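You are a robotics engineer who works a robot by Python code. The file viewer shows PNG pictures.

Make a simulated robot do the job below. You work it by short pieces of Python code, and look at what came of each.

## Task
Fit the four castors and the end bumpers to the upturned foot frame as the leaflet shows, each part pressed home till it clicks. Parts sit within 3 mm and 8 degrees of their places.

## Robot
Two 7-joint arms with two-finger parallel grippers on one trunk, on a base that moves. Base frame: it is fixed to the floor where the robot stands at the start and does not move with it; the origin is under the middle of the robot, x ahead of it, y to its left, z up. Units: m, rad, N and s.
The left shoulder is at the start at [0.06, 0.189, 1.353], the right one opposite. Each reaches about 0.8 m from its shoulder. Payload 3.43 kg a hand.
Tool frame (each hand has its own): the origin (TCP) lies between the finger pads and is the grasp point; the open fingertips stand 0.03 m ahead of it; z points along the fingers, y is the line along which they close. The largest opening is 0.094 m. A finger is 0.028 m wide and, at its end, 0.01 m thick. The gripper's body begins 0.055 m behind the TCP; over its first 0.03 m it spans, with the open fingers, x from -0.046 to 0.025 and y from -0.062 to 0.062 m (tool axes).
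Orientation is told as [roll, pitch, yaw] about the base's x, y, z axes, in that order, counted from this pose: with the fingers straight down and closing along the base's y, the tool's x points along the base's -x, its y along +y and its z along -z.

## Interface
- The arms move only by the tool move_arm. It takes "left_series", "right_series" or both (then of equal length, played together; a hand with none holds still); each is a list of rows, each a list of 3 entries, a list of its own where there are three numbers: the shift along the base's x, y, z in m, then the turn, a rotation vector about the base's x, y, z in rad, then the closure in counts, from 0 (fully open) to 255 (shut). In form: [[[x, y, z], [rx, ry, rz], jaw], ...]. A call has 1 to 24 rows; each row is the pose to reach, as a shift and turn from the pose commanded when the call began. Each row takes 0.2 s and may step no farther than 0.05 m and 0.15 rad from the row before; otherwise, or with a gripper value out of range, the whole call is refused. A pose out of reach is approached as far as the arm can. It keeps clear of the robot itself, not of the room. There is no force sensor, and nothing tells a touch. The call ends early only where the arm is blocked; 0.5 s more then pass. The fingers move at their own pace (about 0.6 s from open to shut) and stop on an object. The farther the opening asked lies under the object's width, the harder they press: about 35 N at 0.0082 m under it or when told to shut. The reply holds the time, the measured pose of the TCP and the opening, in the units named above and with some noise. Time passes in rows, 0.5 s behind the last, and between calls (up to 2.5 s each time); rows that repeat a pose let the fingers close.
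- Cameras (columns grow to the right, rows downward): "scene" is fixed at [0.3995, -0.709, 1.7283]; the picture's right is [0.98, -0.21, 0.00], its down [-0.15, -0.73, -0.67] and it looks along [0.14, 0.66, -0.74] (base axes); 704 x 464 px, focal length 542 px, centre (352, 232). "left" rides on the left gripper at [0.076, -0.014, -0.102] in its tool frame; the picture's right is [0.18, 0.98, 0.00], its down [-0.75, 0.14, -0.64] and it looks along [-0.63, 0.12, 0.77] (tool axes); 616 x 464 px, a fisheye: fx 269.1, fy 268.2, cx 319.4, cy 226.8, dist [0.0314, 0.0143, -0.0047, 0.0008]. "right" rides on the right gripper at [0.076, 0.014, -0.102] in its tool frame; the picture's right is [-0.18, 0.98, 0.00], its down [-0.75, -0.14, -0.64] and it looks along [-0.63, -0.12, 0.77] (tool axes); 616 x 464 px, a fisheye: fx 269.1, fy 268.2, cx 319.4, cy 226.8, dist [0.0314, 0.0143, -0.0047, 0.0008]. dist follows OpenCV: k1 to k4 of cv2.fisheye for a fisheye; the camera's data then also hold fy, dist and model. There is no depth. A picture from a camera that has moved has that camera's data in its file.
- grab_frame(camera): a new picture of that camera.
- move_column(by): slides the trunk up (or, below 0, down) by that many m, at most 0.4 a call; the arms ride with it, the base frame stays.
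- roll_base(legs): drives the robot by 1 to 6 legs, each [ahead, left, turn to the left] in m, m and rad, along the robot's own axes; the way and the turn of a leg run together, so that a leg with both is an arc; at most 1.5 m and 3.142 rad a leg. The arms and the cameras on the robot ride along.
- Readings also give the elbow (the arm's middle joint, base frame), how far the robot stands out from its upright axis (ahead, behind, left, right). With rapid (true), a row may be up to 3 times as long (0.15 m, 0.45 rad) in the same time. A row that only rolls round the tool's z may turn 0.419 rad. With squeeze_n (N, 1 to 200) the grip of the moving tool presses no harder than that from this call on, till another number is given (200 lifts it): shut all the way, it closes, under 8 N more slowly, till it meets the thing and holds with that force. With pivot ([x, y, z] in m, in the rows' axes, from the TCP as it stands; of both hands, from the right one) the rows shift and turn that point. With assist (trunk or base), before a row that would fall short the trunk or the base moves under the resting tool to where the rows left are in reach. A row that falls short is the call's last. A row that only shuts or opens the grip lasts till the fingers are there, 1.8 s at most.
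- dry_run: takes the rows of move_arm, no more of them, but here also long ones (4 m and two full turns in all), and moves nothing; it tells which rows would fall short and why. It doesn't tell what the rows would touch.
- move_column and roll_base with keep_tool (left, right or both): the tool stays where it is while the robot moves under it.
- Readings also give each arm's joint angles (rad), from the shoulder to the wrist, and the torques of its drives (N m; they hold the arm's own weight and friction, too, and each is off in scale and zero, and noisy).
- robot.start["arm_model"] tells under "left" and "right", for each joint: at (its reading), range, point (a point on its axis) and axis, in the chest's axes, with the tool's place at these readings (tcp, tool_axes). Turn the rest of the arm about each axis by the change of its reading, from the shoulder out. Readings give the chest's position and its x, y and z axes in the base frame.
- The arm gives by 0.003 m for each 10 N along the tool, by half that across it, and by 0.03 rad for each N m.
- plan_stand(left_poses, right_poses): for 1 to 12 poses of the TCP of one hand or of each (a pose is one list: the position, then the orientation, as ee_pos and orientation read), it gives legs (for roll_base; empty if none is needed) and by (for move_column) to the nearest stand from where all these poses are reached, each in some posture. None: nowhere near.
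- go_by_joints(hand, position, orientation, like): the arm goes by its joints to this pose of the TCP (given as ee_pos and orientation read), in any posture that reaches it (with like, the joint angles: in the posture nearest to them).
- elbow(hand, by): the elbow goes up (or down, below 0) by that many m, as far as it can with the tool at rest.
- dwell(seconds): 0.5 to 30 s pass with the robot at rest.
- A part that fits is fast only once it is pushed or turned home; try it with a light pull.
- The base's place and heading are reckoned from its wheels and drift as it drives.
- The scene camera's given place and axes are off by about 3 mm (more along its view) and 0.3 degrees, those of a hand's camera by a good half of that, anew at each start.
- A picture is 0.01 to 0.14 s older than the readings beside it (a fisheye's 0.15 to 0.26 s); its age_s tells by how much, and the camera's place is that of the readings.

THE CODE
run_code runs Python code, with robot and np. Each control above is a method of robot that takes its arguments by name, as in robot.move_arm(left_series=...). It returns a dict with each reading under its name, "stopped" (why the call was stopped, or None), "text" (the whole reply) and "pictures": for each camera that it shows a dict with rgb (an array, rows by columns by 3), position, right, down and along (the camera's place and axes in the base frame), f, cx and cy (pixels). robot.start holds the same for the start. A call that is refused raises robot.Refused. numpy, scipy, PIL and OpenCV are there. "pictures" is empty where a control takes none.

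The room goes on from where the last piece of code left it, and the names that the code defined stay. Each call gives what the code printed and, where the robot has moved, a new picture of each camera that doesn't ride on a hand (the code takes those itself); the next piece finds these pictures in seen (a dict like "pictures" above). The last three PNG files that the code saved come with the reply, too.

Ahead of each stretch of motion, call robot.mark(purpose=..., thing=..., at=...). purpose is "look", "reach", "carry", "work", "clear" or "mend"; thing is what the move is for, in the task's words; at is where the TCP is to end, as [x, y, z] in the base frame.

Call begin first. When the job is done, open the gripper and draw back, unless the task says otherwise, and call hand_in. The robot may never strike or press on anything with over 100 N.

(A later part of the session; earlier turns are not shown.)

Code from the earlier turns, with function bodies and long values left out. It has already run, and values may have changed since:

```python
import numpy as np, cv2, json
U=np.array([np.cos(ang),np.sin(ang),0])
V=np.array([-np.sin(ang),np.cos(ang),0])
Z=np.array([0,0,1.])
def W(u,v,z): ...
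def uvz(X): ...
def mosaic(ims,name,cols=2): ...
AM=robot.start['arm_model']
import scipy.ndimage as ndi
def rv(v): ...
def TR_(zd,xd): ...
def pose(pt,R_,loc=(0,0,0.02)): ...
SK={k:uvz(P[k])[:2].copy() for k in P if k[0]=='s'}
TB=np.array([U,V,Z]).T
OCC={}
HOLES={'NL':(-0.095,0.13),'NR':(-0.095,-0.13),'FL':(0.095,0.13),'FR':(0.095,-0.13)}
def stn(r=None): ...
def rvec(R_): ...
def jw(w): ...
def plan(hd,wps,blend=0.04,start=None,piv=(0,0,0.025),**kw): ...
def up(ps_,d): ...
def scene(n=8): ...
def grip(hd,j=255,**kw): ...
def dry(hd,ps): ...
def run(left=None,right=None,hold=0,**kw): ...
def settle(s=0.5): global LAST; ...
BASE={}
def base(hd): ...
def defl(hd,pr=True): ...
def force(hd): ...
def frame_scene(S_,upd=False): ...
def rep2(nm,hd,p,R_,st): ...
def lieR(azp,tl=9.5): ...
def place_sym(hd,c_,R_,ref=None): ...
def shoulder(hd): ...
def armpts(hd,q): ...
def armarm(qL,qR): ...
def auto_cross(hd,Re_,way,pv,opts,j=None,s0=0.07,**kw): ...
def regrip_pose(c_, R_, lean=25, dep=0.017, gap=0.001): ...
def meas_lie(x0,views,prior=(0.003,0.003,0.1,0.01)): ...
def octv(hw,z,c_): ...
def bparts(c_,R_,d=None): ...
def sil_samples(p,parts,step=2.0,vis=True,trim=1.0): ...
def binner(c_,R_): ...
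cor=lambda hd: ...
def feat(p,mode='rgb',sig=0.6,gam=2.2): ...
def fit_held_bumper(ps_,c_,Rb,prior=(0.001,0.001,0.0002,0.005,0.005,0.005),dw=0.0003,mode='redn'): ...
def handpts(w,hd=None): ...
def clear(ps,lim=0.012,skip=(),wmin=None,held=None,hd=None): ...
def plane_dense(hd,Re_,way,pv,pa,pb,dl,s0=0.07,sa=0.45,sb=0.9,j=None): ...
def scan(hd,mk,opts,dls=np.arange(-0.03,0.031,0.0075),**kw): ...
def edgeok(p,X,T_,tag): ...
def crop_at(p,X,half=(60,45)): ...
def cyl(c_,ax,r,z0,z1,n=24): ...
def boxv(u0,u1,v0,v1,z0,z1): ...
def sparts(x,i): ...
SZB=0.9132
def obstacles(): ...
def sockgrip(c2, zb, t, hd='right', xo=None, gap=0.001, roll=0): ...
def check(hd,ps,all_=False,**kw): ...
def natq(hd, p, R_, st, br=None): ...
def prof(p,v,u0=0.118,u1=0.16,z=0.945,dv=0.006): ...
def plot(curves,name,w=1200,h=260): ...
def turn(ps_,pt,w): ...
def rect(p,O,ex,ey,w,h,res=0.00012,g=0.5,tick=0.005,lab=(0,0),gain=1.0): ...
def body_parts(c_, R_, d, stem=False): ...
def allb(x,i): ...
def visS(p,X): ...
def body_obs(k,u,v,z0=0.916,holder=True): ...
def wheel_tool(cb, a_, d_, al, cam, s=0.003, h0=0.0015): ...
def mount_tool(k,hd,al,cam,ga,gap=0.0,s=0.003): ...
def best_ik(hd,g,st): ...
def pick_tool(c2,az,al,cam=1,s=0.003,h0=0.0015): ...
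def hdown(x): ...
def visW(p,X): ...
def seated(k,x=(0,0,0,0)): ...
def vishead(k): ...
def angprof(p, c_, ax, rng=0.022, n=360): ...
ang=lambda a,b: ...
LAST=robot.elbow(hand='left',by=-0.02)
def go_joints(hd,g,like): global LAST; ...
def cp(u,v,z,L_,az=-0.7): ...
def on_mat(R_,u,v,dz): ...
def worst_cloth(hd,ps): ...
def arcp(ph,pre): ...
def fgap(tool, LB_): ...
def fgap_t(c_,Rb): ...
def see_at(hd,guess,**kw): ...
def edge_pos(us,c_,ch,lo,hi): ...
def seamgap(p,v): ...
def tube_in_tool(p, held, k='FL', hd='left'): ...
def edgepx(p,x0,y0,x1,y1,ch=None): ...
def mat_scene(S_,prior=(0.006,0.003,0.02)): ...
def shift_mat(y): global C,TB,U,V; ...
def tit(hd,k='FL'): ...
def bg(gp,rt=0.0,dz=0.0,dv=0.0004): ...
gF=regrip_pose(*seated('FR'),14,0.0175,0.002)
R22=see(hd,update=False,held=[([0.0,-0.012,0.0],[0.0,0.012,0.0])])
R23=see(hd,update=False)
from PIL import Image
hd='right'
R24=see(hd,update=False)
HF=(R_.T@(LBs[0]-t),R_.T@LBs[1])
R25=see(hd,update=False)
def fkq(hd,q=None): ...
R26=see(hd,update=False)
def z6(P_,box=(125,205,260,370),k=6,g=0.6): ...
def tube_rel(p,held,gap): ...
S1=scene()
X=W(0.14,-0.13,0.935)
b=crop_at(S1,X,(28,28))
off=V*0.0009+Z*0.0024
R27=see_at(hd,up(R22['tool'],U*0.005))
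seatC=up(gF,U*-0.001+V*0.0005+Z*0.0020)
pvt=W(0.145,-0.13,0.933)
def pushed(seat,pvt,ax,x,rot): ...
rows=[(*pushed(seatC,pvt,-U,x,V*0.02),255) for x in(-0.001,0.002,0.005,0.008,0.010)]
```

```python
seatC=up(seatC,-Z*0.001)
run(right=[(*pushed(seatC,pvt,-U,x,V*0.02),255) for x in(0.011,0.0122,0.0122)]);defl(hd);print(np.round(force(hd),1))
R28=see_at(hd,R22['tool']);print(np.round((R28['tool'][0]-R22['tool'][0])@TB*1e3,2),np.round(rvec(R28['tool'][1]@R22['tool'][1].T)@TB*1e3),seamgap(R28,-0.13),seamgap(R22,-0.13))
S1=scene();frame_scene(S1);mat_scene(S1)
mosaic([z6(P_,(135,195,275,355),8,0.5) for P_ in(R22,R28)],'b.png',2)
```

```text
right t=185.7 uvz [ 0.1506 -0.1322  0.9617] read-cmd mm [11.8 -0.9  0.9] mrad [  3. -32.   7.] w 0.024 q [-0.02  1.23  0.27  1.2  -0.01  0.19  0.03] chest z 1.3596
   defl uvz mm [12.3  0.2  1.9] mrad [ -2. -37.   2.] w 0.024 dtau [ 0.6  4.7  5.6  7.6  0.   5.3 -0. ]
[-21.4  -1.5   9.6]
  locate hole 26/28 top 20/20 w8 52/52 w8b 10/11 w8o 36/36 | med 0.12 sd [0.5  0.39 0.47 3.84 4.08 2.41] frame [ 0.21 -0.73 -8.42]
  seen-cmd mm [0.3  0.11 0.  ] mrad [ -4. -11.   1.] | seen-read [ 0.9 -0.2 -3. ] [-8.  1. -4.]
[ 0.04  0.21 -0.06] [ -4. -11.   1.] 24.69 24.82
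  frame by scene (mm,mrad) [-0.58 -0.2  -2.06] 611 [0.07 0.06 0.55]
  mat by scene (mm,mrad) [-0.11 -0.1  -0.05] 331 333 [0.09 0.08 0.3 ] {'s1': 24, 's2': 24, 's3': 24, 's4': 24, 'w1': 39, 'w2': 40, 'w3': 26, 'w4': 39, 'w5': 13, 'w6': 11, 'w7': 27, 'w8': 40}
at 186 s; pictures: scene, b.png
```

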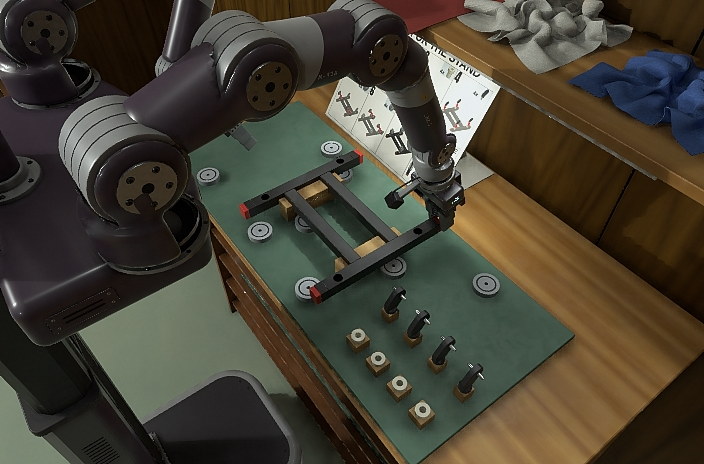

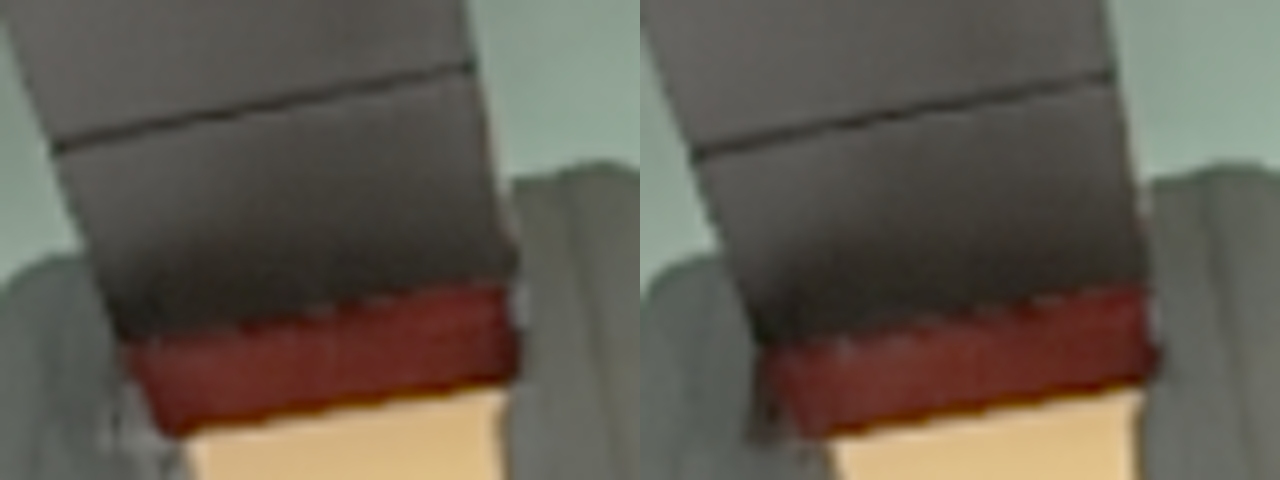

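```python
run(right=[(*pushed(seatC,pvt,-U,x,V*0.02),255) for x in(0.0132,0.0132,0.0132)]);defl(hd);print(np.round(force(hd),1))
neut=up(gF,U*-0.0003+V*0.0000+Z*0.0003)
rows=[(*up(pushed(seatC,pvt,-U,0.0132*s,V*0.02),(neut[0]-seatC[0])*(1-s)),255) for s in(0.75,0.5,0.3,0.12,0)]
run(right=rows);defl(hd);print(np.round(force(hd),1))
grip(hd,255,squeeze_n=6);defl(hd);print(np.round(force(hd),1))
R29=see_at(hd,R22['tool']);print(np.round((R29['tool'][0]-R22['tool'][0])@TB*1e3,2),np.round(rvec(R29['tool'][1]@R22['tool'][1].T)@TB*1e3),seamgap(R29,-0.13))
S1=scene();frame_scene(S1);mat_scene(S1)
```

```text
right t=186.4 uvz [ 0.1494 -0.1331  0.9622] read-cmd mm [11.6 -1.8  1.4] mrad [  2. -36.   5.] w 0.024 q [-0.02  1.22  0.27  1.2  -0.02  0.18  0.04] chest z 1.3596
   defl uvz mm [12.  -0.7  2.4] mrad [ -3. -41.  -1.] w 0.024 dtau [ 0.5  5.8  6.   7.9 -0.   5.8 -0. ]
[-21.3  -1.3   7.7]
right t=187.6 uvz [ 0.151  -0.1326  0.9604] read-cmd mm [-0.1 -0.8  0.2] mrad [2. 1. 5.] w 0.024 q [-0.02  1.26  0.25  1.16 -0.01  0.23  0.03] chest z 1.3591
   defl uvz mm [0.3 0.3 1.2] mrad [-3. -4. -1.] w 0.024 dtau [-0.1 -0.  -0.4 -0.3  0.2 -0.3 -0.1]
[ 1.3  0.2 -1. ]
right t=188.3 uvz [ 0.1513 -0.1324  0.9603] read-cmd mm [ 0.2 -0.6  0.1] mrad [-2.  6.  5.] w 0.0244 q [-0.02  1.26  0.24  1.15 -0.02  0.24  0.04] chest z 1.359
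   defl uvz mm [0.6 0.5 1.1] mrad [-7.  1. -1.] w 0.0244 dtau [-0.1 -0.2 -1.1 -0.8  0.1 -0.7 -0. ]
[ 3.1  0.2 -1.9]
  locate hole 27/28 top 20/20 w8 52/52 w8b 9/10 w8o 36/36 | med 0.11 sd [0.5  0.39 0.46 3.84 4.08 2.41] frame [ 0.09 -0.72 -9.27]
  seen-cmd mm [ 0.19 -0.03 -0.32] mrad [-3. -2. -1.] | seen-read [ 0.4 -0.1 -1.9] [-2. -8. -4.]
[ 0.15  0.05 -0.33] [-3. -2. -1.] 24.75
  frame by scene (mm,mrad) [-1.13 -0.53 -4.31] 612 [0.07 0.06 0.55]
  mat by scene (mm,mrad) [-0.57 -0.23 -0.77] 333 333 [0.09 0.08 0.3 ] {'s1': 24, 's2': 24, 's3': 24, 's4': 24, 'w1': 40, 'w2': 40, 'w3': 26, 'w4': 40, 'w5': 13, 'w6': 11, 'w7': 27, 'w8': 40}
at 188 s; pictures: scene
```

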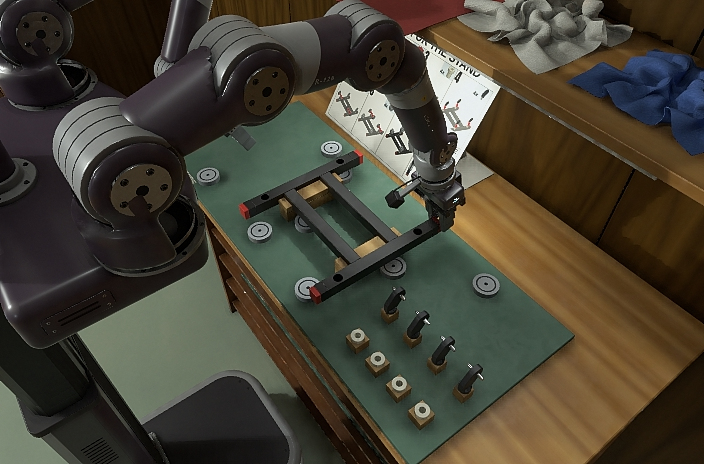

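```python
shift_mat(np.array([-0.57,-0.23,-0.77])*1e-3)
rows=[(*up(neut,U*x),255) for x in(0.0013,0.0026,0.0038)]
run(right=rows,hold=3);defl(hd);print(np.round(force(hd),1));settle(0.5);defl(hd);print(np.round(force(hd),1))
R30=see_at(hd,R22['tool']);print(np.round((R30['tool'][0]-R29['tool'][0])@TB*1e3,2),np.round(rvec(R30['tool'][1]@R22['tool'][1].T)@TB*1e3),seamgap(R30,-0.13))
S1=scene();frame_scene(S1)
mosaic([z6(P_,(135,195,275,355),8,0.5) for P_ in(R29,R30)],'b.png',2)
```

```text
right t=189.6 uvz [ 0.1565 -0.1328  0.9604] read-cmd mm [ 0.9 -1.3  0.2] mrad [3. 4. 5.] w 0.0244 q [-0.01  1.28  0.23  1.13 -0.01  0.26  0.03] chest z 1.359
   defl uvz mm [ 1.3 -0.2  1.2] mrad [-2. -1. -0.] w 0.0244 dtau [ 1.6  0.8  0.4  0.6 -0.3  0.4 -0. ]
[-0.9 -3.1 -0.5]
   defl uvz mm [ 1.2 -0.3  1. ] mrad [-3.  0.  1.] w 0.0244 dtau [ 1.4  0.8  0.4  0.7 -0.3  0.2 -0.1]
[-1.  -2.7 -0.5]
  locate hole 26/28 top 19/19 w8 52/52 w8b 9/10 w8o 36/36 | med 0.12 sd [0.5  0.39 0.47 3.83 4.1  2.46] frame [ 0.34 -0.81 -5.65]
  seen-cmd mm [ 5.01 -0.43 -0.08] mrad [-3. -4. -1.] | seen-read [ 0.7  0.2 -1.6] [-6. -9. -6.]
[ 4.76 -0.4   0.22] [-3. -4. -1.] 29.37
  frame by scene (mm,mrad) [ 0.06 -0.48  0.46] 609 [0.07 0.06 0.55]
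at 190 s; pictures: scene, b.png
```

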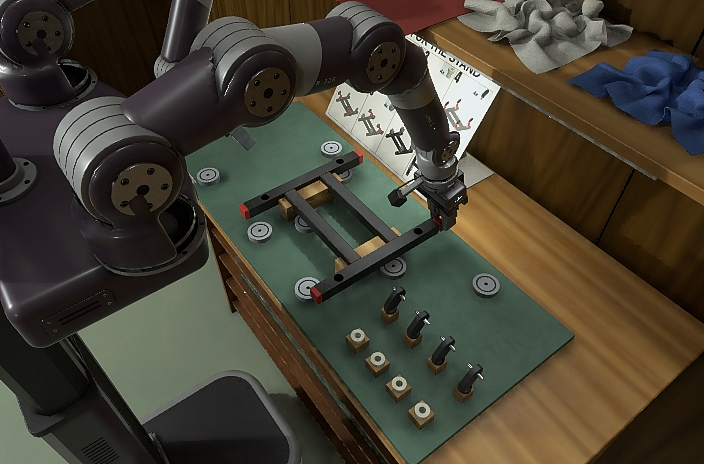

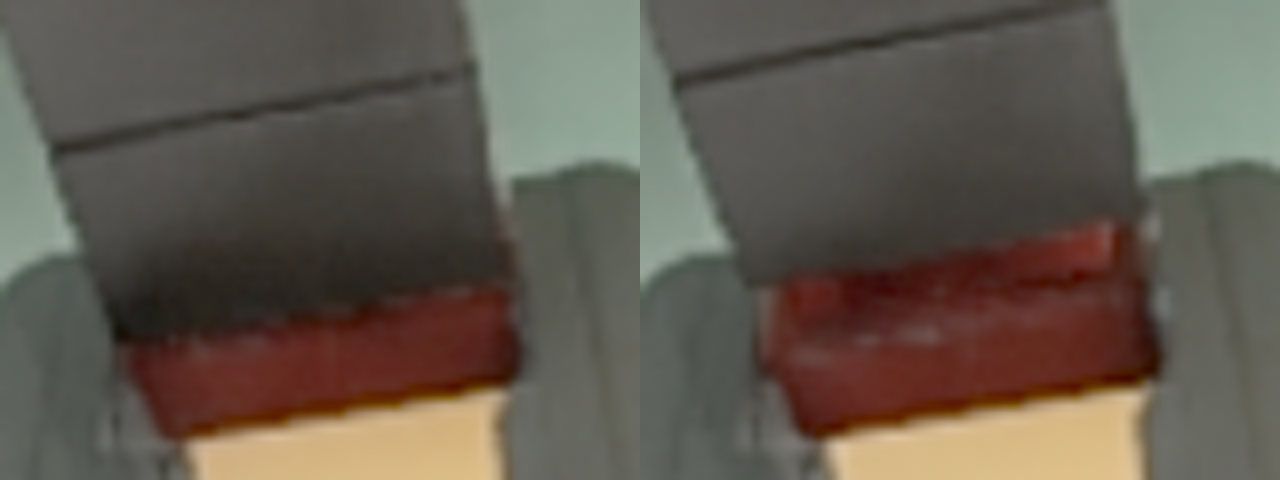

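```python
rs=[robot.grab_frame(camera='right') for _ in range(6)]
print(rs[0].keys())
for r in rs: print(r.get('clock'),r.get('right_joint torques'),r.get('right_ee_pos'))
```

```text
dict_keys(['stopped', 'text', 'taken', 'pictures'])
None None None
None None None
None None None
None None None
None None None
None None None
at 190 s; pictures: none, as the robot has not moved
```

```python
robot.mark(purpose='mend',thing='far-right end bumper',at=list(map(float,gF[0])))
g0=up(gF,U*-0.0005-V*0.0003)
rows=[(*up(g0,U*x+V*v+Z*z),255) for x,v,z in((0.008,0,0.0007),(0.012,0.0002,0.0012),(0.016,0.0004,0.002),(0.016,0.0008,0.0026),(0.0135,0.0011,0.0027))]
run(right=rows);base(hd)
R31=see_at(hd,up(R22['tool'],U*0.013));print(np.round((R31['tool'][0]-R30['tool'][0])@TB*1e3,2),np.round(rvec(R31['tool'][1]@R30['tool'][1].T)@TB*1e3),seamgap(R31,-0.13))
for P_,gp in((R29,0.0015),(R30,0.006),(R31,0.014)): 
    x,n=tube_rel(P_,HF,gp);print(x,n,'up at hole',round(x[2]-x[3]*0.045,2))
mosaic([z6(P_,(135,195,275,355),8,0.5) for P_ in(R25,R31)],'b.png',2)
```

```text
right t=191.6 uvz [ 0.1666 -0.1316  0.9625] read-cmd mm [ 1.5 -0.9 -0.1] mrad [0. 5. 6.] w 0.0244 q [-0.02  1.3   0.21  1.09 -0.02  0.3   0.04] chest z 1.3596
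  locate hole 28/28 top 17/17 w8 52/52 w8b 7/8 w8o 36/36 | med 0.14 sd [0.52 0.39 0.49 3.81 4.14 2.59] frame [ 0.35 -0.79 -5.12]
  seen-cmd mm [1.18 0.47 0.81] mrad [-7. -2. -0.] | seen-read [-0.2  0.  -3. ] [-8. -7. -5.]
[9.22 1.01 0.9 ] [-5.  2.  1.] 30.48
[ 1.7   0.12  1.23 -5.15 -2.69 -5.13] 125 up at hole 1.46
[  6.35  -0.23  -0.1  -28.73  -0.54   5.96] 122 up at hole 1.19
[ 15.26   0.76  -0.88 -16.23  -1.62   6.62] 131 up at hole -0.15
at 192 s; pictures: scene, b.png
```

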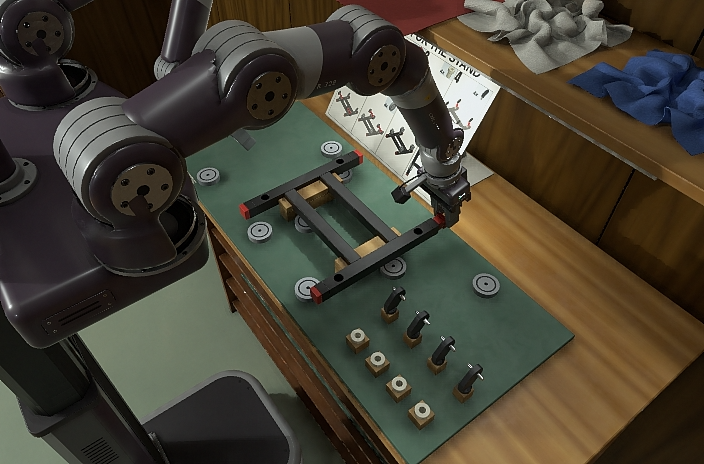

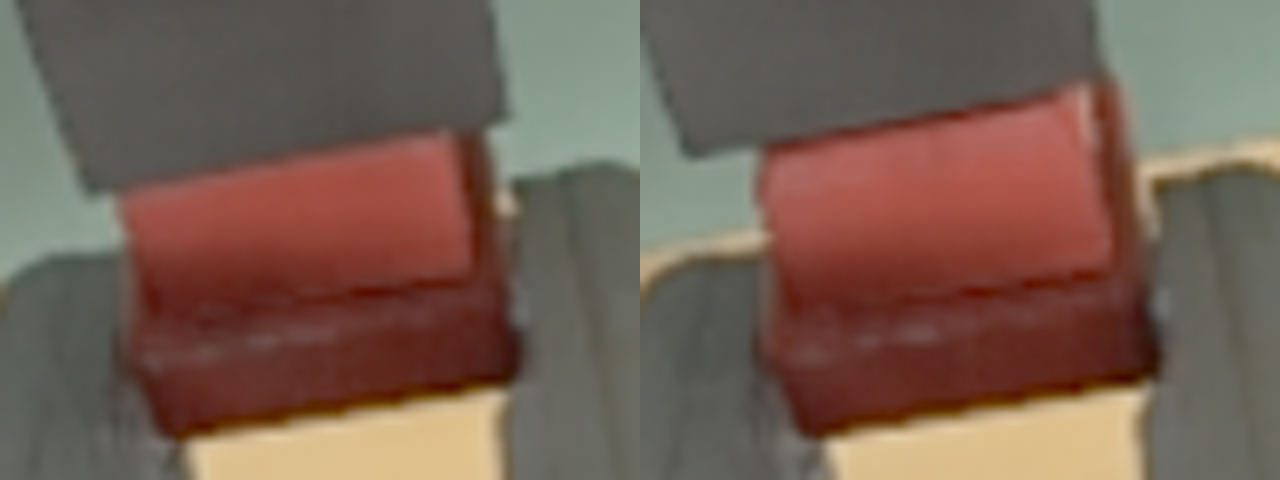

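```python
LOG=[]
def seampx(p):
    # seam's row in the picture, along a fixed band of columns (moves with the tube relative to the hand)
    a=np.asarray(p['rgb'],float).mean(2);out=[]
    for cx in range(292,324,4):
        col=a[100:165,cx-1:cx+2].mean(1);d=ndi.median_filter(col,9)-col;k=int(np.argmax(d));w=np.clip(d[max(k-2,0):k+3],0,None);out.append(100+(np.arange(max(k-2,0),k+3)[:len(w)]*w).sum()/w.sum()+0.19*(cx-308))
    return float(np.median(out))
def step(x,off,rot=0.0,hold=0,pre=()):
    global _g
    rows=[(*up(turn(g0,pvt,V*rot),U*y+off),255) for y in list(pre)+[x]]
    import io,contextlib
    with contextlib.redirect_stdout(io.StringIO()):
        run(right=rows,hold=hold);tq=np.array(LAST[hd+'_joint torques'])-BASE[hd][2];F=force(hd)
        p=see_at(hd,(_g[0],R22['tool'][1]));_g=p['tool']
    d=(p['tool'][0]-R29['tool'][0])@TB*1e3
    LOG.append(dict(x=x,p=p,tq=tq,F=F,t=LAST['clock']))
    print('cmd %.1f hand'%(x*1e3),np.round(d,2),'lag %.2f'%(d[0]-x*1e3),'gap %.2f'%((s0-seampx(p))/spm),'F',np.round(F,1),'t2,4,6',np.round(tq[[1,3,5]],2))
s0=seampx(R29);spm=(s0-seampx(R30))/4.62
print(s0,spm,[round((s0-seampx(P_))/spm,2) for P_ in(R22,R23,R26,R27,R28,R29,R30,R31)])
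off=V*0.0011+Z*0.0021;_g=up(R29['tool'],U*0.007)
step(0.006,off,pre=(0.0115,0.0095,0.0075))
```

```text
147.9003441173586 1.947192258073016 [0.19, 2.72, 9.35, 3.45, -0.29, 0.0, 4.62, 15.08]
cmd 6.0 hand [8.   0.29 0.42] lag 2.00 gap 8.38 F [-0.2  1.2  0.6] t2,4,6 [-0.19 -0.18  0.22]
at 193 s; pictures: scene
```

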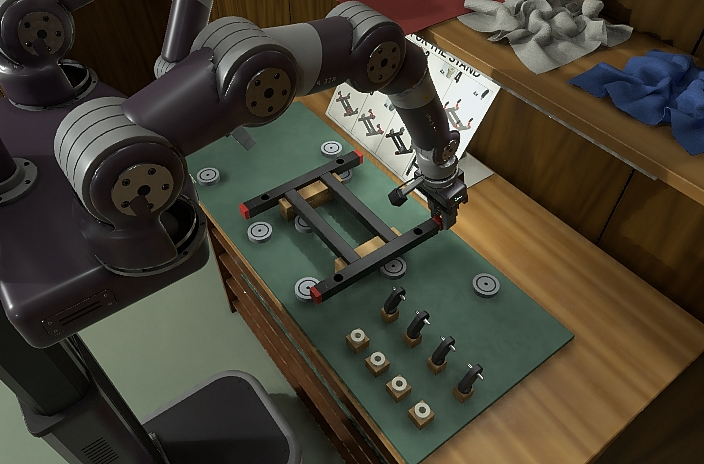

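```python
off=V*0.0009+Z*0.0018
for x,pre in((0.003,(0.0045,)),(0.0015,()),(0.0003,()),(-0.0009,()),(-0.0021,())): step(x,off,pre=pre)
mosaic([z6(L_['p'],(135,195,275,355),6,0.5) for L_ in LOG],'b.png',3)
```

```text
cmd 3.0 hand [5.37 0.17 0.35] lag 2.37 gap 5.63 F [ 1.3  1.1 -1.7] t2,4,6 [ 0.41 -0.27 -0.06]
cmd 1.5 hand [ 2.65 -0.53  0.65] lag 1.15 gap 3.06 F [0.  0.  0.7] t2,4,6 [-0.26 -0.09  0.04]
cmd 0.3 hand [ 1.16 -0.12  0.55] lag 0.86 gap 1.64 F [-2.   0.7  1.6] t2,4,6 [-0.26  0.63 -0.14]
cmd -0.9 hand [ 1.08 -0.2   0.48] lag 1.98 gap 1.52 F [-3.8  2.4  1.5] t2,4,6 [0.79 1.4  0.69]
cmd -2.1 hand [-0.11 -0.15 -0.03] lag 1.99 gap 0.09 F [-4.4  0.2  4.1] t2,4,6 [-0.36  1.27  0.44]
at 195 s; pictures: scene, b.png
```

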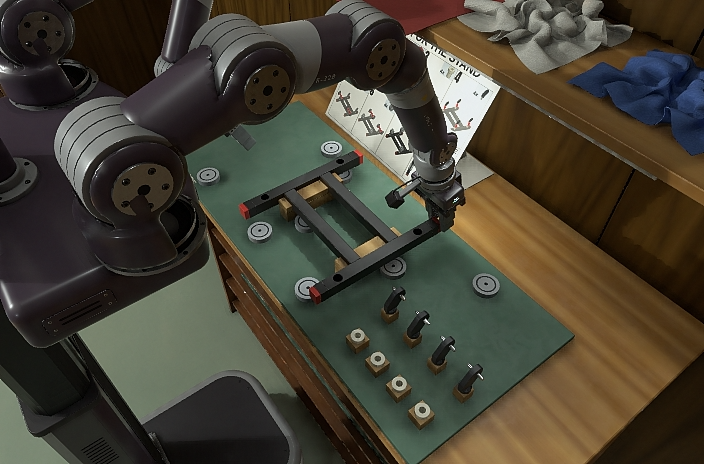

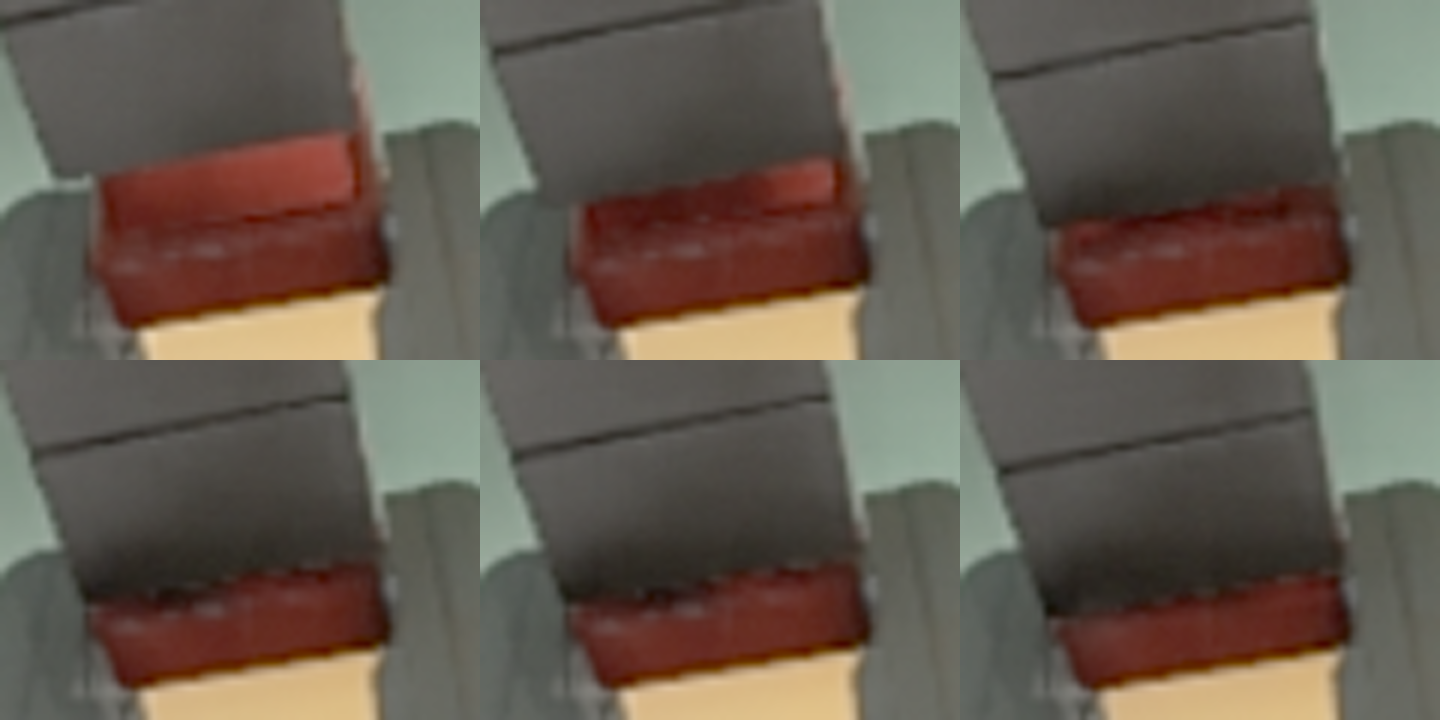

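```python
robot.mark(purpose='work',thing='far-right end bumper',at=list(map(float,g0[0])))
off=V*0.0007+Z*0.0015
step(-0.0078,off,rot=0.01,pre=(-0.004,-0.006),hold=1)
off=V*0.0002+Z*0.0008
step(-0.002,off,pre=(-0.0055,-0.0035))
S1=scene();frame_scene(S1)
```

```text
cmd -7.8 hand [-1.15 -0.47  0.11] lag 6.65 gap -0.38 F [-10.9  -1.1   6.2] t2,4,6 [1.55 3.58 2.41]
cmd -2.0 hand [-1.7  -0.3   0.33] lag 0.30 gap -0.71 F [-1.7  1.4  0.6] t2,4,6 [0.51 0.72 0.39]
  frame by scene (mm,mrad) [-0.65 -0.31 -4.35] 614 [0.07 0.06 0.55]
at 197 s; pictures: scene
```

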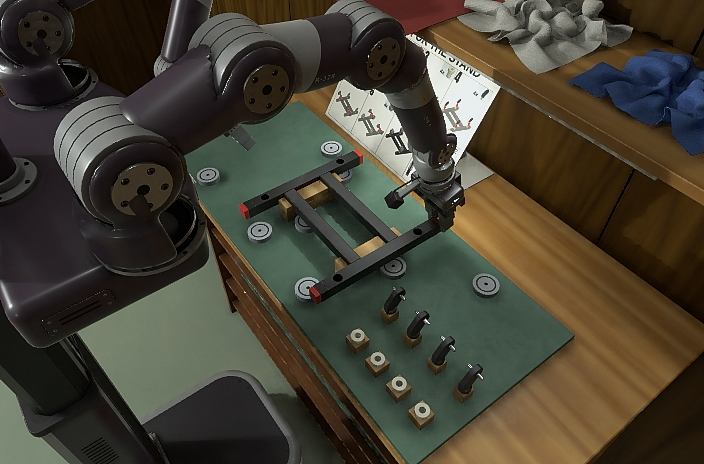

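```python
def edge_head(p): return edgepx(p,318,178,318,194)
print([np.round(edge_head(L_['p']),2) for L_ in LOG])
off=Z*0.0005
for x in(-0.0011,-0.0003,0.0005):
    step(x,off)
    L_=LOG[-1];print('    ',np.round(edge_head(L_['p']),2));frame_scene(scene())
    if L_['F'][0]>3.5 or (s0-seampx(L_['p']))/spm>0.5: break
```

```text
[np.float64(8.04), np.float64(8.04), np.float64(8.05), np.float64(8.04), np.float64(8.03), np.float64(8.42), np.float64(9.07), np.float64(9.27)]
cmd -1.1 hand [-1.72 -0.25  0.46] lag -0.62 gap -0.51 F [ 2.1  1.6 -2.2] t2,4,6 [ 0.33 -0.36 -0.4 ]
     9.27
  frame by scene (mm,mrad) [-0.64 -0.31 -4.37] 613 [0.07 0.06 0.55]
cmd -0.3 hand [-1.74 -0.23  0.5 ] lag -1.44 gap -0.49 F [ 3.6 -0.6 -2.4] t2,4,6 [-0.39 -0.99 -1.01]
     9.24
  frame by scene (mm,mrad) [-0.62 -0.31 -4.08] 614 [0.07 0.06 0.55]
at 198 s; pictures: scene
```

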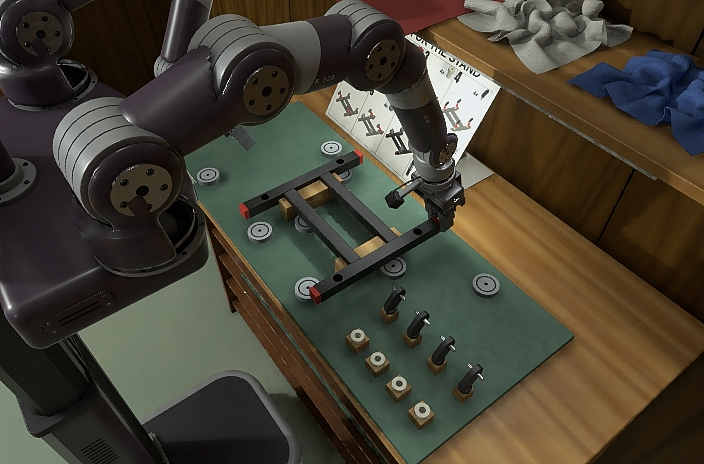

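```python
for x in(0.0005,0.0013,0.0021,0.0029,0.0037):
    step(x,off)
    L_=LOG[-1];print('    ',np.round(edge_head(L_['p']),2));frame_scene(scene())
    if L_['F'][0]>8.5 or (s0-seampx(L_['p']))/spm>0.6: break
mosaic([z6(L_['p'],(135,195,275,355),6,0.5) for L_ in LOG[-6:]],'b.png',3)
```

```text
cmd 0.5 hand [-1.67 -0.26  0.51] lag -2.17 gap -0.47 F [ 2.3 -0.1 -0.5] t2,4,6 [-0.96 -0.74 -1.09]
     9.24
  frame by scene (mm,mrad) [-0.55 -0.33 -3.32] 612 [0.07 0.06 0.55]
cmd 1.3 hand [-0.7   0.22  0.57] lag -2.00 gap -0.39 F [ 3.8  0.1 -1.2] t2,4,6 [-1.25 -1.16 -1.54]
     9.2
  frame by scene (mm,mrad) [ 0.03 -0.53  0.62] 610 [0.07 0.06 0.55]
cmd 2.1 hand [-0.44  0.18  0.42] lag -2.54 gap -0.36 F [ 6.3 -2.2 -3.8] t2,4,6 [-0.85 -1.83 -1.68]
     9.2
  frame by scene (mm,mrad) [ 0.02 -0.53  0.69] 610 [0.07 0.06 0.55]
cmd 2.9 hand [-0.43  0.15  0.55] lag -3.33 gap -0.36 F [ 5.  -1.1 -1.4] t2,4,6 [-1.48 -1.61 -1.58]
     9.2
  frame by scene (mm,mrad) [ 0.03 -0.53  0.68] 608 [0.07 0.06 0.55]
cmd 3.7 hand [-0.46  0.17  0.56] lag -4.16 gap -0.36 F [ 7.  -3.4 -3.1] t2,4,6 [-1.52 -2.14 -2.06]
     9.19
  frame by scene (mm,mrad) [ 0.04 -0.54  0.66] 607 [0.07 0.06 0.55]
at 200 s; pictures: scene, b.png
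```

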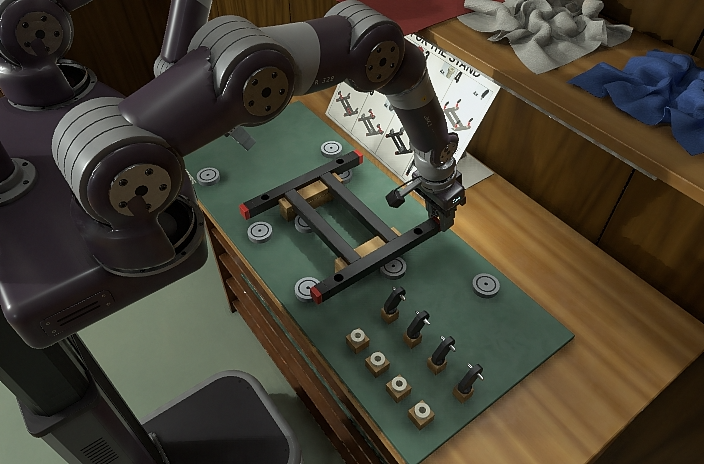

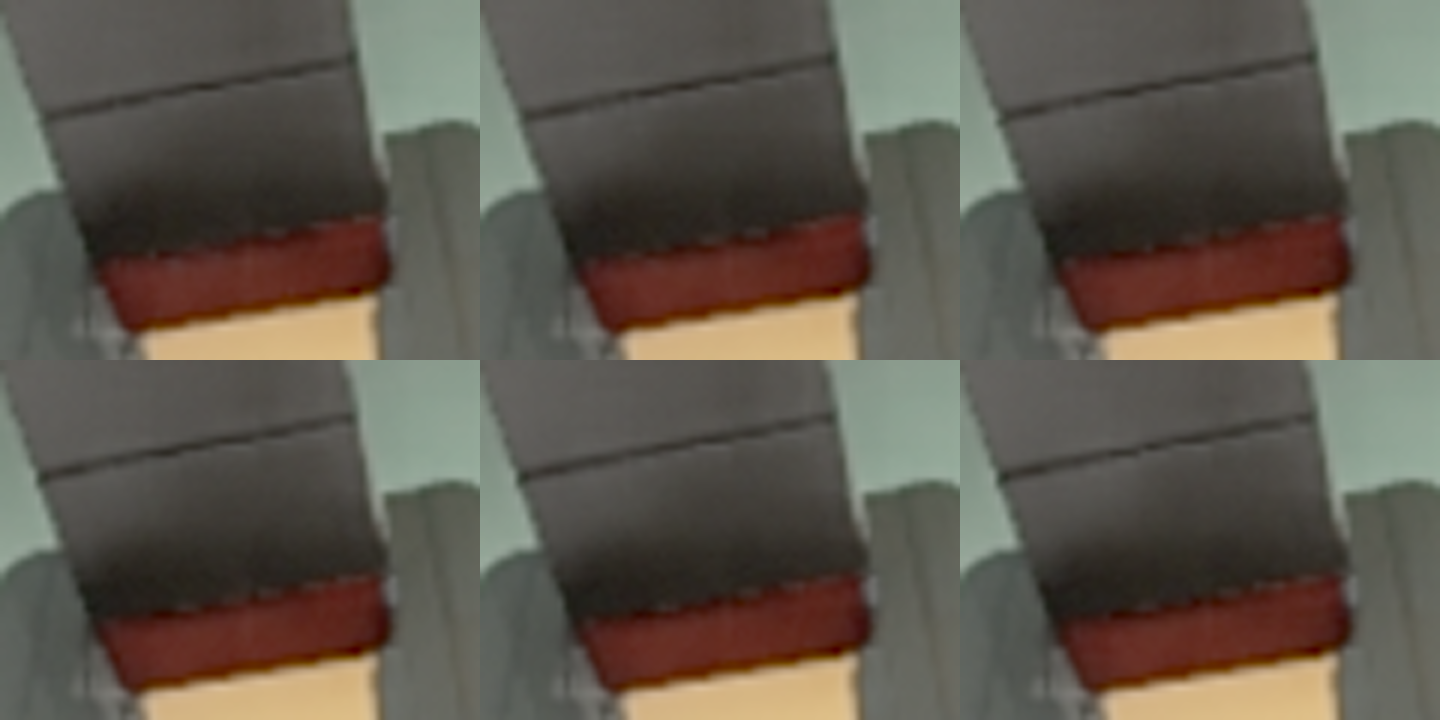

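```python
print([(round(float(edge_head(P_)),2),round((s0-seampx(P_))/spm,2)) for P_ in(R22,R23,R28,R29,R30)])
for x in(0.0047,0.0057,0.0067):
    step(x,off)
    L_=LOG[-1];print('    ',np.round(edge_head(L_['p']),2))
    if L_['F'][0]>10.5 or (s0-seampx(L_['p']))/spm>0.6: break
mosaic([z6(L_['p'],(135,195,275,355),6,0.5) for L_ in LOG[-3:]],'b.png',3)
```

```text
[(8.08, 0.19), (8.47, 2.72), (8.84, -0.29), (8.85, 0.0), (8.03, 4.62)]
cmd 4.7 hand [ 0.86 -0.09  0.68] lag -3.84 gap 1.14 F [-0.4 -1.4  0.9] t2,4,6 [-0.5   0.05 -0.35]
     9.1
at 201 s; pictures: scene, b.png
```

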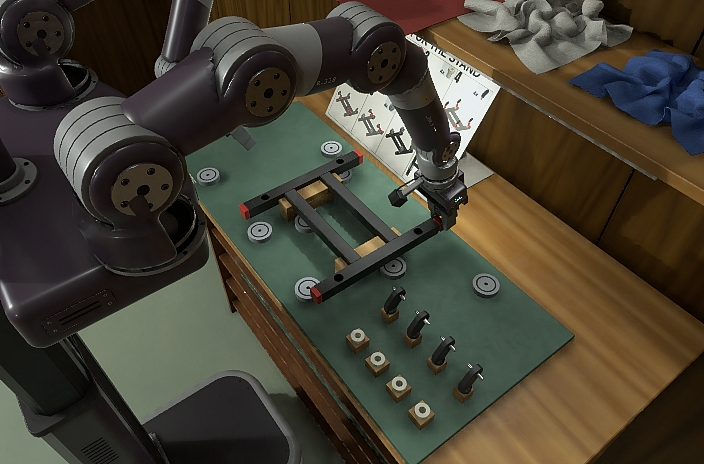

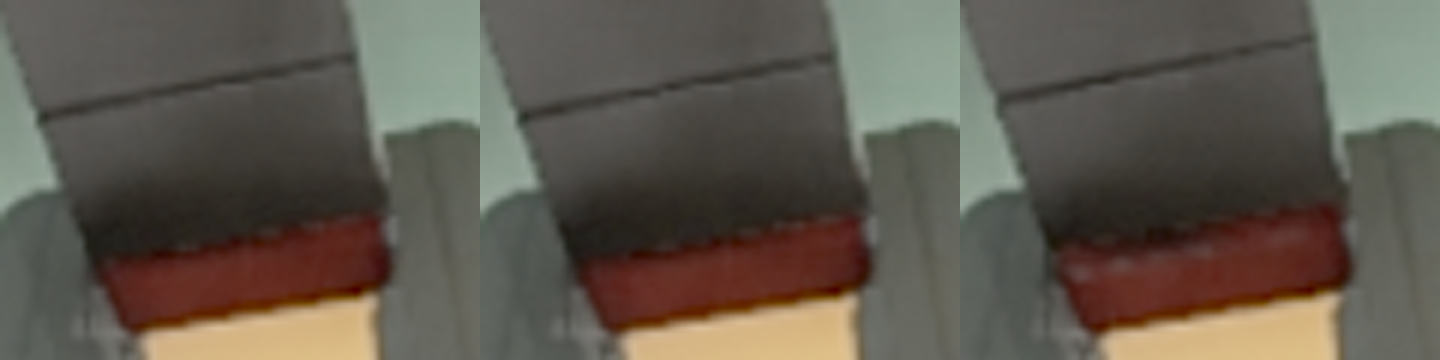

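```python
robot.mark(purpose='mend',thing='far-right end bumper',at=list(map(float,g0[0])))
rows=[(*up(g0,U*x+V*v+Z*z),255) for x,v,z in((0.008,0,0.0007),(0.012,0.0002,0.0012),(0.0155,0.0004,0.002),(0.0155,0.0008,0.0024),(0.0135,0.0011,0.0023),(0.0115,0.0011,0.0021),(0.0095,0.0011,0.0021),(0.0075,0.0011,0.0021))]
run(right=rows[:5])
_g=up(R29['tool'],U*0.007);off=V*0.0011+Z*0.0021
step(0.005,off,pre=(0.0115,0.0095,0.007))
L_=LOG[-1];print(np.round(edge_head(L_['p']),2))
mosaic([z6(P_,(135,195,275,355),6,0.5) for P_ in (LOG[0]['p'],LOG[-1]['p'])],'b.png',2)
```

```text
right t=202.3 uvz [ 0.1639 -0.1327  0.961 ] read-cmd mm [-1.2 -2.  -1.2] mrad [4. 2. 7.] w 0.0245 q [-0.01  1.29  0.22  1.1  -0.    0.29  0.02] chest z 1.3609
cmd 5.0 hand [ 6.8  -0.93  0.41] lag 1.80 gap 7.63 F [ 1.2  0.4 -1.7] t2,4,6 [ 0.43 -0.28  0.04]
8.86
at 203 s; pictures: scene, b.png
```

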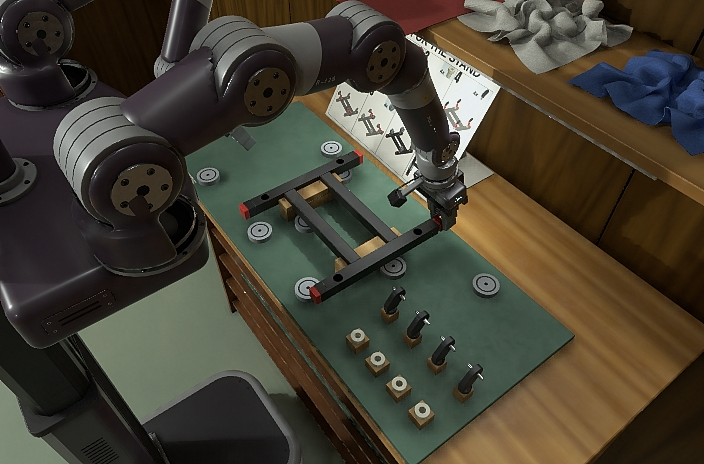

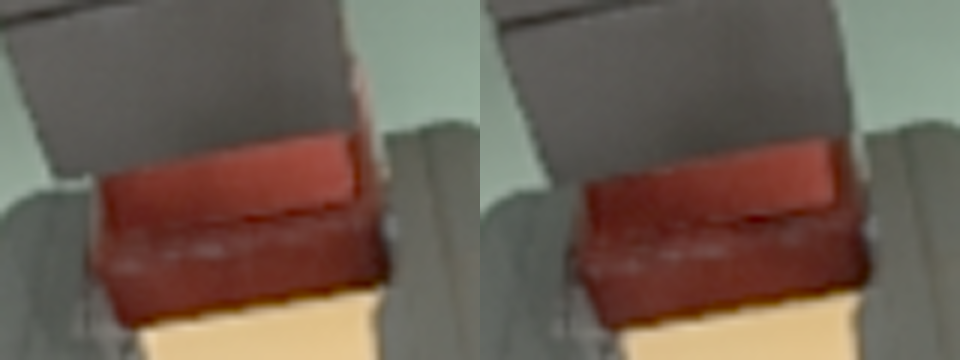

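```python
robot.mark(purpose='work',thing='far-right end bumper',at=list(map(float,g0[0])))
off=V*0.0012+Z*0.0016;_g=up(R29['tool'],U*-0.001)
step(-0.0075,off,rot=0.008,pre=(0.003,0.001,-0.001,-0.003,-0.005,-0.0065),hold=0);print(edge_head(LOG[-1]['p']))
off=V*0.0001+Z*0.0005
step(-0.0002,off,pre=(-0.005,-0.003,-0.002,-0.0013,-0.0007),hold=2);print(edge_head(LOG[-1]['p']))
mosaic([z6(L_['p'],(135,195,275,355),6,0.5) for L_ in LOG[-2:]],'b.png',2)
```

```text
cmd -7.5 hand [-1.64 -0.28  0.46] lag 5.86 gap -0.43 F [-12.5   2.9   3.9] t2,4,6 [3.43 4.88 2.83]
9.2
cmd -0.2 hand [-1.81 -0.28  0.5 ] lag -1.61 gap -0.50 F [ 2.3 -1.6 -2.6] t2,4,6 [ 0.36 -0.26 -0.7 ]
9.23
at 207 s; pictures: scene, b.png
```

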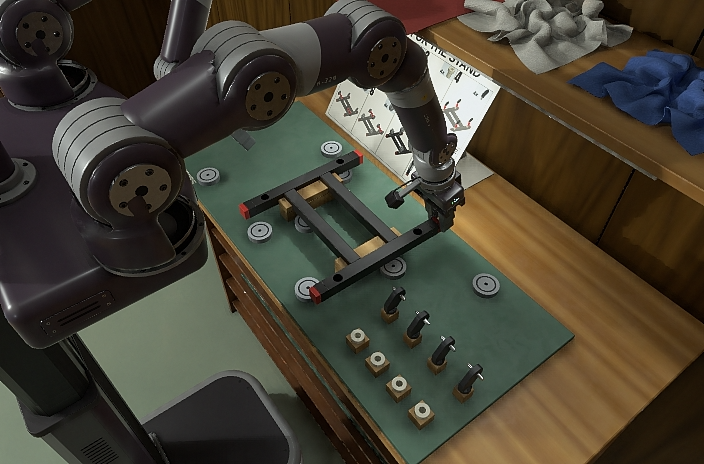

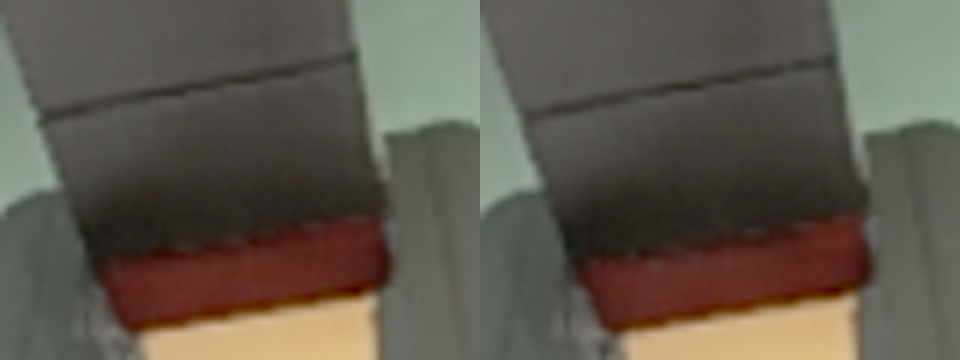

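```python
print(OCC);st=stn();print(uvz(st[0]),np.round(st[1].T@TB,3));print(AM['right']['range'])
```

```text
{'t1': ([-0.14, 0.11800000000000001, 0.921], [0.14, 0.14200000000000002, 0.945]), 'x1': ([0.033, -0.118, 0.9205], [0.056999999999999995, 0.118, 0.945]), 'c1': ([-0.072, 0.085, 0.89], [0.072, 0.115, 0.935]), 't-1': ([-0.14, -0.14200000000000002, 0.921], [0.14, -0.11800000000000001, 0.945]), 'x-1': ([-0.056999999999999995, -0.118, 0.9205], [-0.033, 0.118, 0.945]), 'c-1': ([-0.072, -0.115, 0.89], [0.072, -0.085, 0.935]), 'bNL': ([-0.15, 0.118, 0.921], [-0.14, 0.142, 0.945]), 'bNR': ([-0.15, -0.142, 0.921], [-0.14, -0.118, 0.945]), 'bFR': ([0.14, -0.142, 0.921], [0.15, -0.118, 0.945]), 'bFL': ([0.14, 0.118, 0.921], [0.15, 0.142, 0.945])}
[-0.4256  0.0484  1.3595] [[ 1.     0.003 -0.002]
 [-0.003  1.    -0.001]
 [ 0.001  0.001  1.   ]]
[[-2.25147, 2.25147], [-0.31416, 2.70526], [-0.45379, 1.65806], [0.03491, 2.56563], [-2.86234, 2.86234], [-2.00713, 0.95993], [-3.00197, 3.00197]]
at 207 s; pictures: none, as the robot has not moved
```

```python
st=stn()
for t in(0,4,8):
    print('t',t)
    for k in SK:
        for dz in(0,0.06): rep2(k+' %d'%(dz*1e3),'right',*up(sockgrip(W(*SK[k],0),SZB,t,gap=0.0015),Z*dz),st)
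    for k in HOLES:
        for dz in(0,0.035): rep2(k+' %d'%(dz*1e3),'right',*up(sockgrip(W(*HOLES[k],0),0.945,t,gap=0.0015),Z*dz),st)
```

```text
t 0
  s1 0 r  | +1 ph 172..180 mg 0.31 w(2.3 0.0 -2.3) | -1 ph 180..200 mg 0.82 w(-0.0 -0.2 0.0)
  s1 60 r  | +1 ph 167..180 mg 0.52 w(2.3 0.0 -2.3) | -1 ph 180..195 mg 0.76 w(-0.0 -0.1 0.0)
  s2 0 r  | +1 ph 167..180 mg 0.53 w(2.1 0.0 -2.1) | -1 ph 180..192 mg 0.89 w(-0.0 -0.1 0.0)
  s2 60 r  | +1 ph 162..180 mg 0.76 w(2.1 0.0 -2.1) | -1 ph 180..190 mg 0.78 w(-0.0 -0.0 0.0)
  s3 0 r  | +1 ph 162..180 mg 0.90 w(1.9 0.0 -1.9) | -1 ph 180..187 mg 0.92 w(-0.0 -0.0 0.0)
  s3 60 r  | +1 ph 157..180 mg 0.84 w(0.0 0.1 -0.0) | -1 ph 180..182 mg 0.71 w(-1.2 -0.0 1.2)
  s4 0 r  | +1 ph 152..177 mg 0.87 w(0.0 0.1 -0.0)
  s4 60 r  | +1 ph 150..175 mg 0.83 w(0.0 0.1 -0.0)
  NL 0 r  | +1 ph 142..170 mg 0.74 w(-0.0 0.2 0.0)
  NL 35 r  | +1 ph 142..167 mg 0.72 w(-0.0 0.2 0.0)
  NR 0 r  | +1 ph 167..180 mg 0.44 w(0.0 0.0 -0.0) | -1 ph 180..192 mg 0.81 w(-0.0 -0.1 0.0)
  NR 35 r  | +1 ph 165..180 mg 0.59 w(0.0 0.0 -0.0) | -1 ph 180..190 mg 0.77 w(-0.0 -0.0 0.0)
  FL 0 r  | +1 ph 125..135 mg 0.18 w(-0.0 0.8 0.0) cloth 17..33
  FL 35 r  | +1 ph 125..135 mg 0.18 w(-0.0 0.8 0.0) shelf 32..32 cloth -5..7
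  FR 0 r  | +1 ph 130..155 mg 0.48 w(0.0 0.5 -0.0) cloth 32..60
  FR 35 r  | +1 ph 127..152 mg 0.48 w(0.0 0.5 -0.0) shelf 28..32 cloth 29..44
t 4
  s1 0 r  | +1 ph 175..175 mg 0.01 w(0.1 0.0 -0.1) | -1 ph 177..202 mg 0.79 w(-0.0 -0.3 0.0)
  s1 60 r  | +1 ph 170..175 mg 0.21 w(0.1 0.0 -0.1) | -1 ph 177..197 mg 0.74 w(-0.0 -0.2 0.0)
  s2 0 r  | +1 ph 170..175 mg 0.20 w(0.1 0.0 -0.1) | -1 ph 177..197 mg 0.86 w(-0.0 -0.2 0.0)
  s2 60 r  | +1 ph 165..175 mg 0.40 w(0.1 0.0 -0.1) | -1 ph 177..192 mg 0.75 w(-0.0 -0.1 0.0)
  s3 0 r  | +1 ph 165..175 mg 0.49 w(0.1 0.0 -0.1) | -1 ph 177..190 mg 0.89 w(-0.0 -0.2 0.0)
  s3 60 r  | +1 ph 160..175 mg 0.70 w(0.1 0.0 -0.1) | -1 ph 177..185 mg 0.83 w(-0.1 -0.0 0.1)
  s4 0 r  | +1 ph 155..175 mg 0.91 w(0.1 0.0 -0.1) | -1 ph 177..182 mg 0.99 w(-0.1 -0.0 0.1)
  s4 60 r  | +1 ph 152..175 mg 0.90 w(0.0 0.1 -0.0) | -1 ph 177..177 mg 0.65 w(-0.1 -0.0 0.1)
  NL 0 r  | +1 ph 147..172 mg 0.86 w(-0.0 0.1 0.0)
  NL 35 r  | +1 ph 145..170 mg 0.81 w(-0.0 0.1 0.0)
  NR 0 r  | +1 ph 170..175 mg 0.23 w(0.0 0.0 -0.0) | -1 ph 177..197 mg 0.79 w(-0.0 -0.2 0.0)
  NR 35 r  | +1 ph 167..175 mg 0.37 w(0.0 0.0 -0.0) | -1 ph 177..195 mg 0.72 w(-0.0 -0.2 0.0)
  FL 0 r  | +1 ph 122..140 mg 0.33 w(-0.0 0.6 0.0) cloth 17..45
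  FL 35 r  | +1 ph 122..137 mg 0.29 w(-0.0 0.7 0.0) cloth 0..18
  FR 0 r  | +1 ph 132..157 mg 0.59 w(0.0 0.4 -0.0) cloth 36..64
  FR 35 r  | +1 ph 130..155 mg 0.59 w(0.0 0.4 -0.0) shelf 40..42 cloth 32..48
t 8
  s1 0 r  | -1 ph 180..205 mg 0.77 w(-0.0 -0.4 0.0)
  s1 60 r  | -1 ph 172..202 mg 0.71 w(-0.0 -0.3 0.0)
  s2 0 r  | -1 ph 175..200 mg 0.83 w(-0.0 -0.4 0.0)
  s2 60 r  | +1 ph 167..170 mg 0.10 w(0.0 0.0 -0.0) | -1 ph 172..195 mg 0.72 w(-0.0 -0.2 0.0)
  s3 0 r  | +1 ph 167..170 mg 0.15 w(0.0 0.0 -0.0) | -1 ph 172..192 mg 0.86 w(-0.0 -0.3 0.0)
  s3 60 r  | +1 ph 162..170 mg 0.34 w(0.0 0.0 -0.0) | -1 ph 172..187 mg 0.81 w(-0.0 -0.1 0.0)
  s4 0 r  | +1 ph 160..170 mg 0.48 w(0.0 0.0 -0.0) | -1 ph 172..185 mg 0.98 w(-0.0 -0.1 0.0)
  s4 60 r  | +1 ph 155..170 mg 0.68 w(0.0 0.0 -0.0) | -1 ph 172..180 mg 0.90 w(-0.0 -0.1 0.0)
  NL 0 r  | +1 ph 150..170 mg 0.93 w(-0.0 0.0 0.0) | -1 ph 172..175 mg 0.97 w(0.0 -0.0 -0.0)
  NL 35 r  | +1 ph 147..170 mg 0.93 w(-0.0 0.0 0.0) | -1 ph 172..172 mg 0.78 w(0.0 -0.0 -0.0)
  NR 0 r  | -1 ph 172..200 mg 0.76 w(-0.0 -0.3 0.0)
  NR 35 r  | +1 ph 170..170 mg 0.08 w(0.0 0.0 -0.0) | -1 ph 172..197 mg 0.69 w(-0.0 -0.3 0.0)
  FL 0 r  | +1 ph 125..142 mg 0.45 w(-0.0 0.5 0.0) cloth 23..50
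  FL 35 r  | +1 ph 122..142 mg 0.45 w(-0.0 0.5 0.0) cloth 5..25
  FR 0 r  | +1 ph 135..160 mg 0.71 w(0.0 0.3 -0.0)
  FR 35 r  | +1 ph 130..157 mg 0.71 w(0.0 0.3 -0.0) cloth 36..55
at 207 s; pictures: none, as the robot has not moved
```

```python
hd='right'
RV0=TR_(-Z,-U)
def tip(u,v,z,R_=None): R_=RV0 if R_ is None else R_; return pose(W(u,v,z),R_,(0,0,0.03))
neutF=up(g0,U*-0.002+V*0.0001+Z*0.0005)
J40=jw(0.040)
def mk1(dl):
    Rv_=RV0@rv([dl,0,0])
    wps=[(*up(neutF,Z*0.022+U*0.002),J40),(*tip(0.10,-0.145,0.985,Rv_),J40),(*tip(-0.06,-0.20,0.99,Rv_),J40),(*tip(-0.13,-0.2347,0.972,Rv_),J40),(*tip(-0.13,-0.2347,0.933,Rv_),J40)]
    return plan(hd,wps,0.05,start=(*neutF,J40),vend=0.004)
for dl in(-0.015,-0.0075,0,0.0075,0.015): print(dl,dry(hd,mk1(dl))[:150])
ps=mk1(0);check(hd,ps,all_=True);print(worst_cloth(hd,ps))
```

```text
-0.015 every row is in reach
-0.0075 every row is in reach
0 every row is in reach
0.0075 every row is in reach
0.015 every row is in reach
    [-0.02  1.26  0.16  1.24 -0.02  0.23  0.05] 0.0 0.0
    [-0.    1.18  0.18  1.29 -0.    0.34  0.01] 0.0 0.0
    [ 0.01  1.12  0.19  1.34  0.    0.46 -0.01] 0.0 0.0
    [ 0.04  1.02  0.26  1.46  0.    0.4  -0.04] 0.0 0.0
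    [ 0.07  0.93  0.33  1.58  0.01  0.3  -0.08] 0.0 0.0
    [ 0.11  0.85  0.4   1.7   0.01  0.2  -0.12] 0.0 0.0
    [ 0.16  0.79  0.46  1.8   0.02  0.1  -0.17] 0.0 0.0
    [ 0.22  0.73  0.54  1.86  0.05  0.01 -0.27] 0.0 0.001
    [ 0.3   0.68  0.65  1.88 -0.02 -0.08 -0.27] 0.0 0.0
    [ 0.37  0.71  0.7   1.89 -0.01 -0.16 -0.36] 0.0 0.0
    [ 0.38  0.78  0.72  1.83 -0.01 -0.19 -0.37] 0.0 0.0
    [ 0.38  0.81  0.73  1.8  -0.01 -0.2  -0.37] 0.0 0.0
right rows 12 q_end [ 0.38  0.81  0.73  1.8  -0.01 -0.2  -0.37] maxerr 0.0000 0.001 {'shelf': 0.027, 'cloth': 0.034} {'fing-t-1': (8.0, 0), 'fing-bFR': (7.2, 0)} | every row is in reach
[34, 35, 42, 56, 78, 103, 128, 155, 179, 199, 198, 197]
at 207 s; pictures: scene
```

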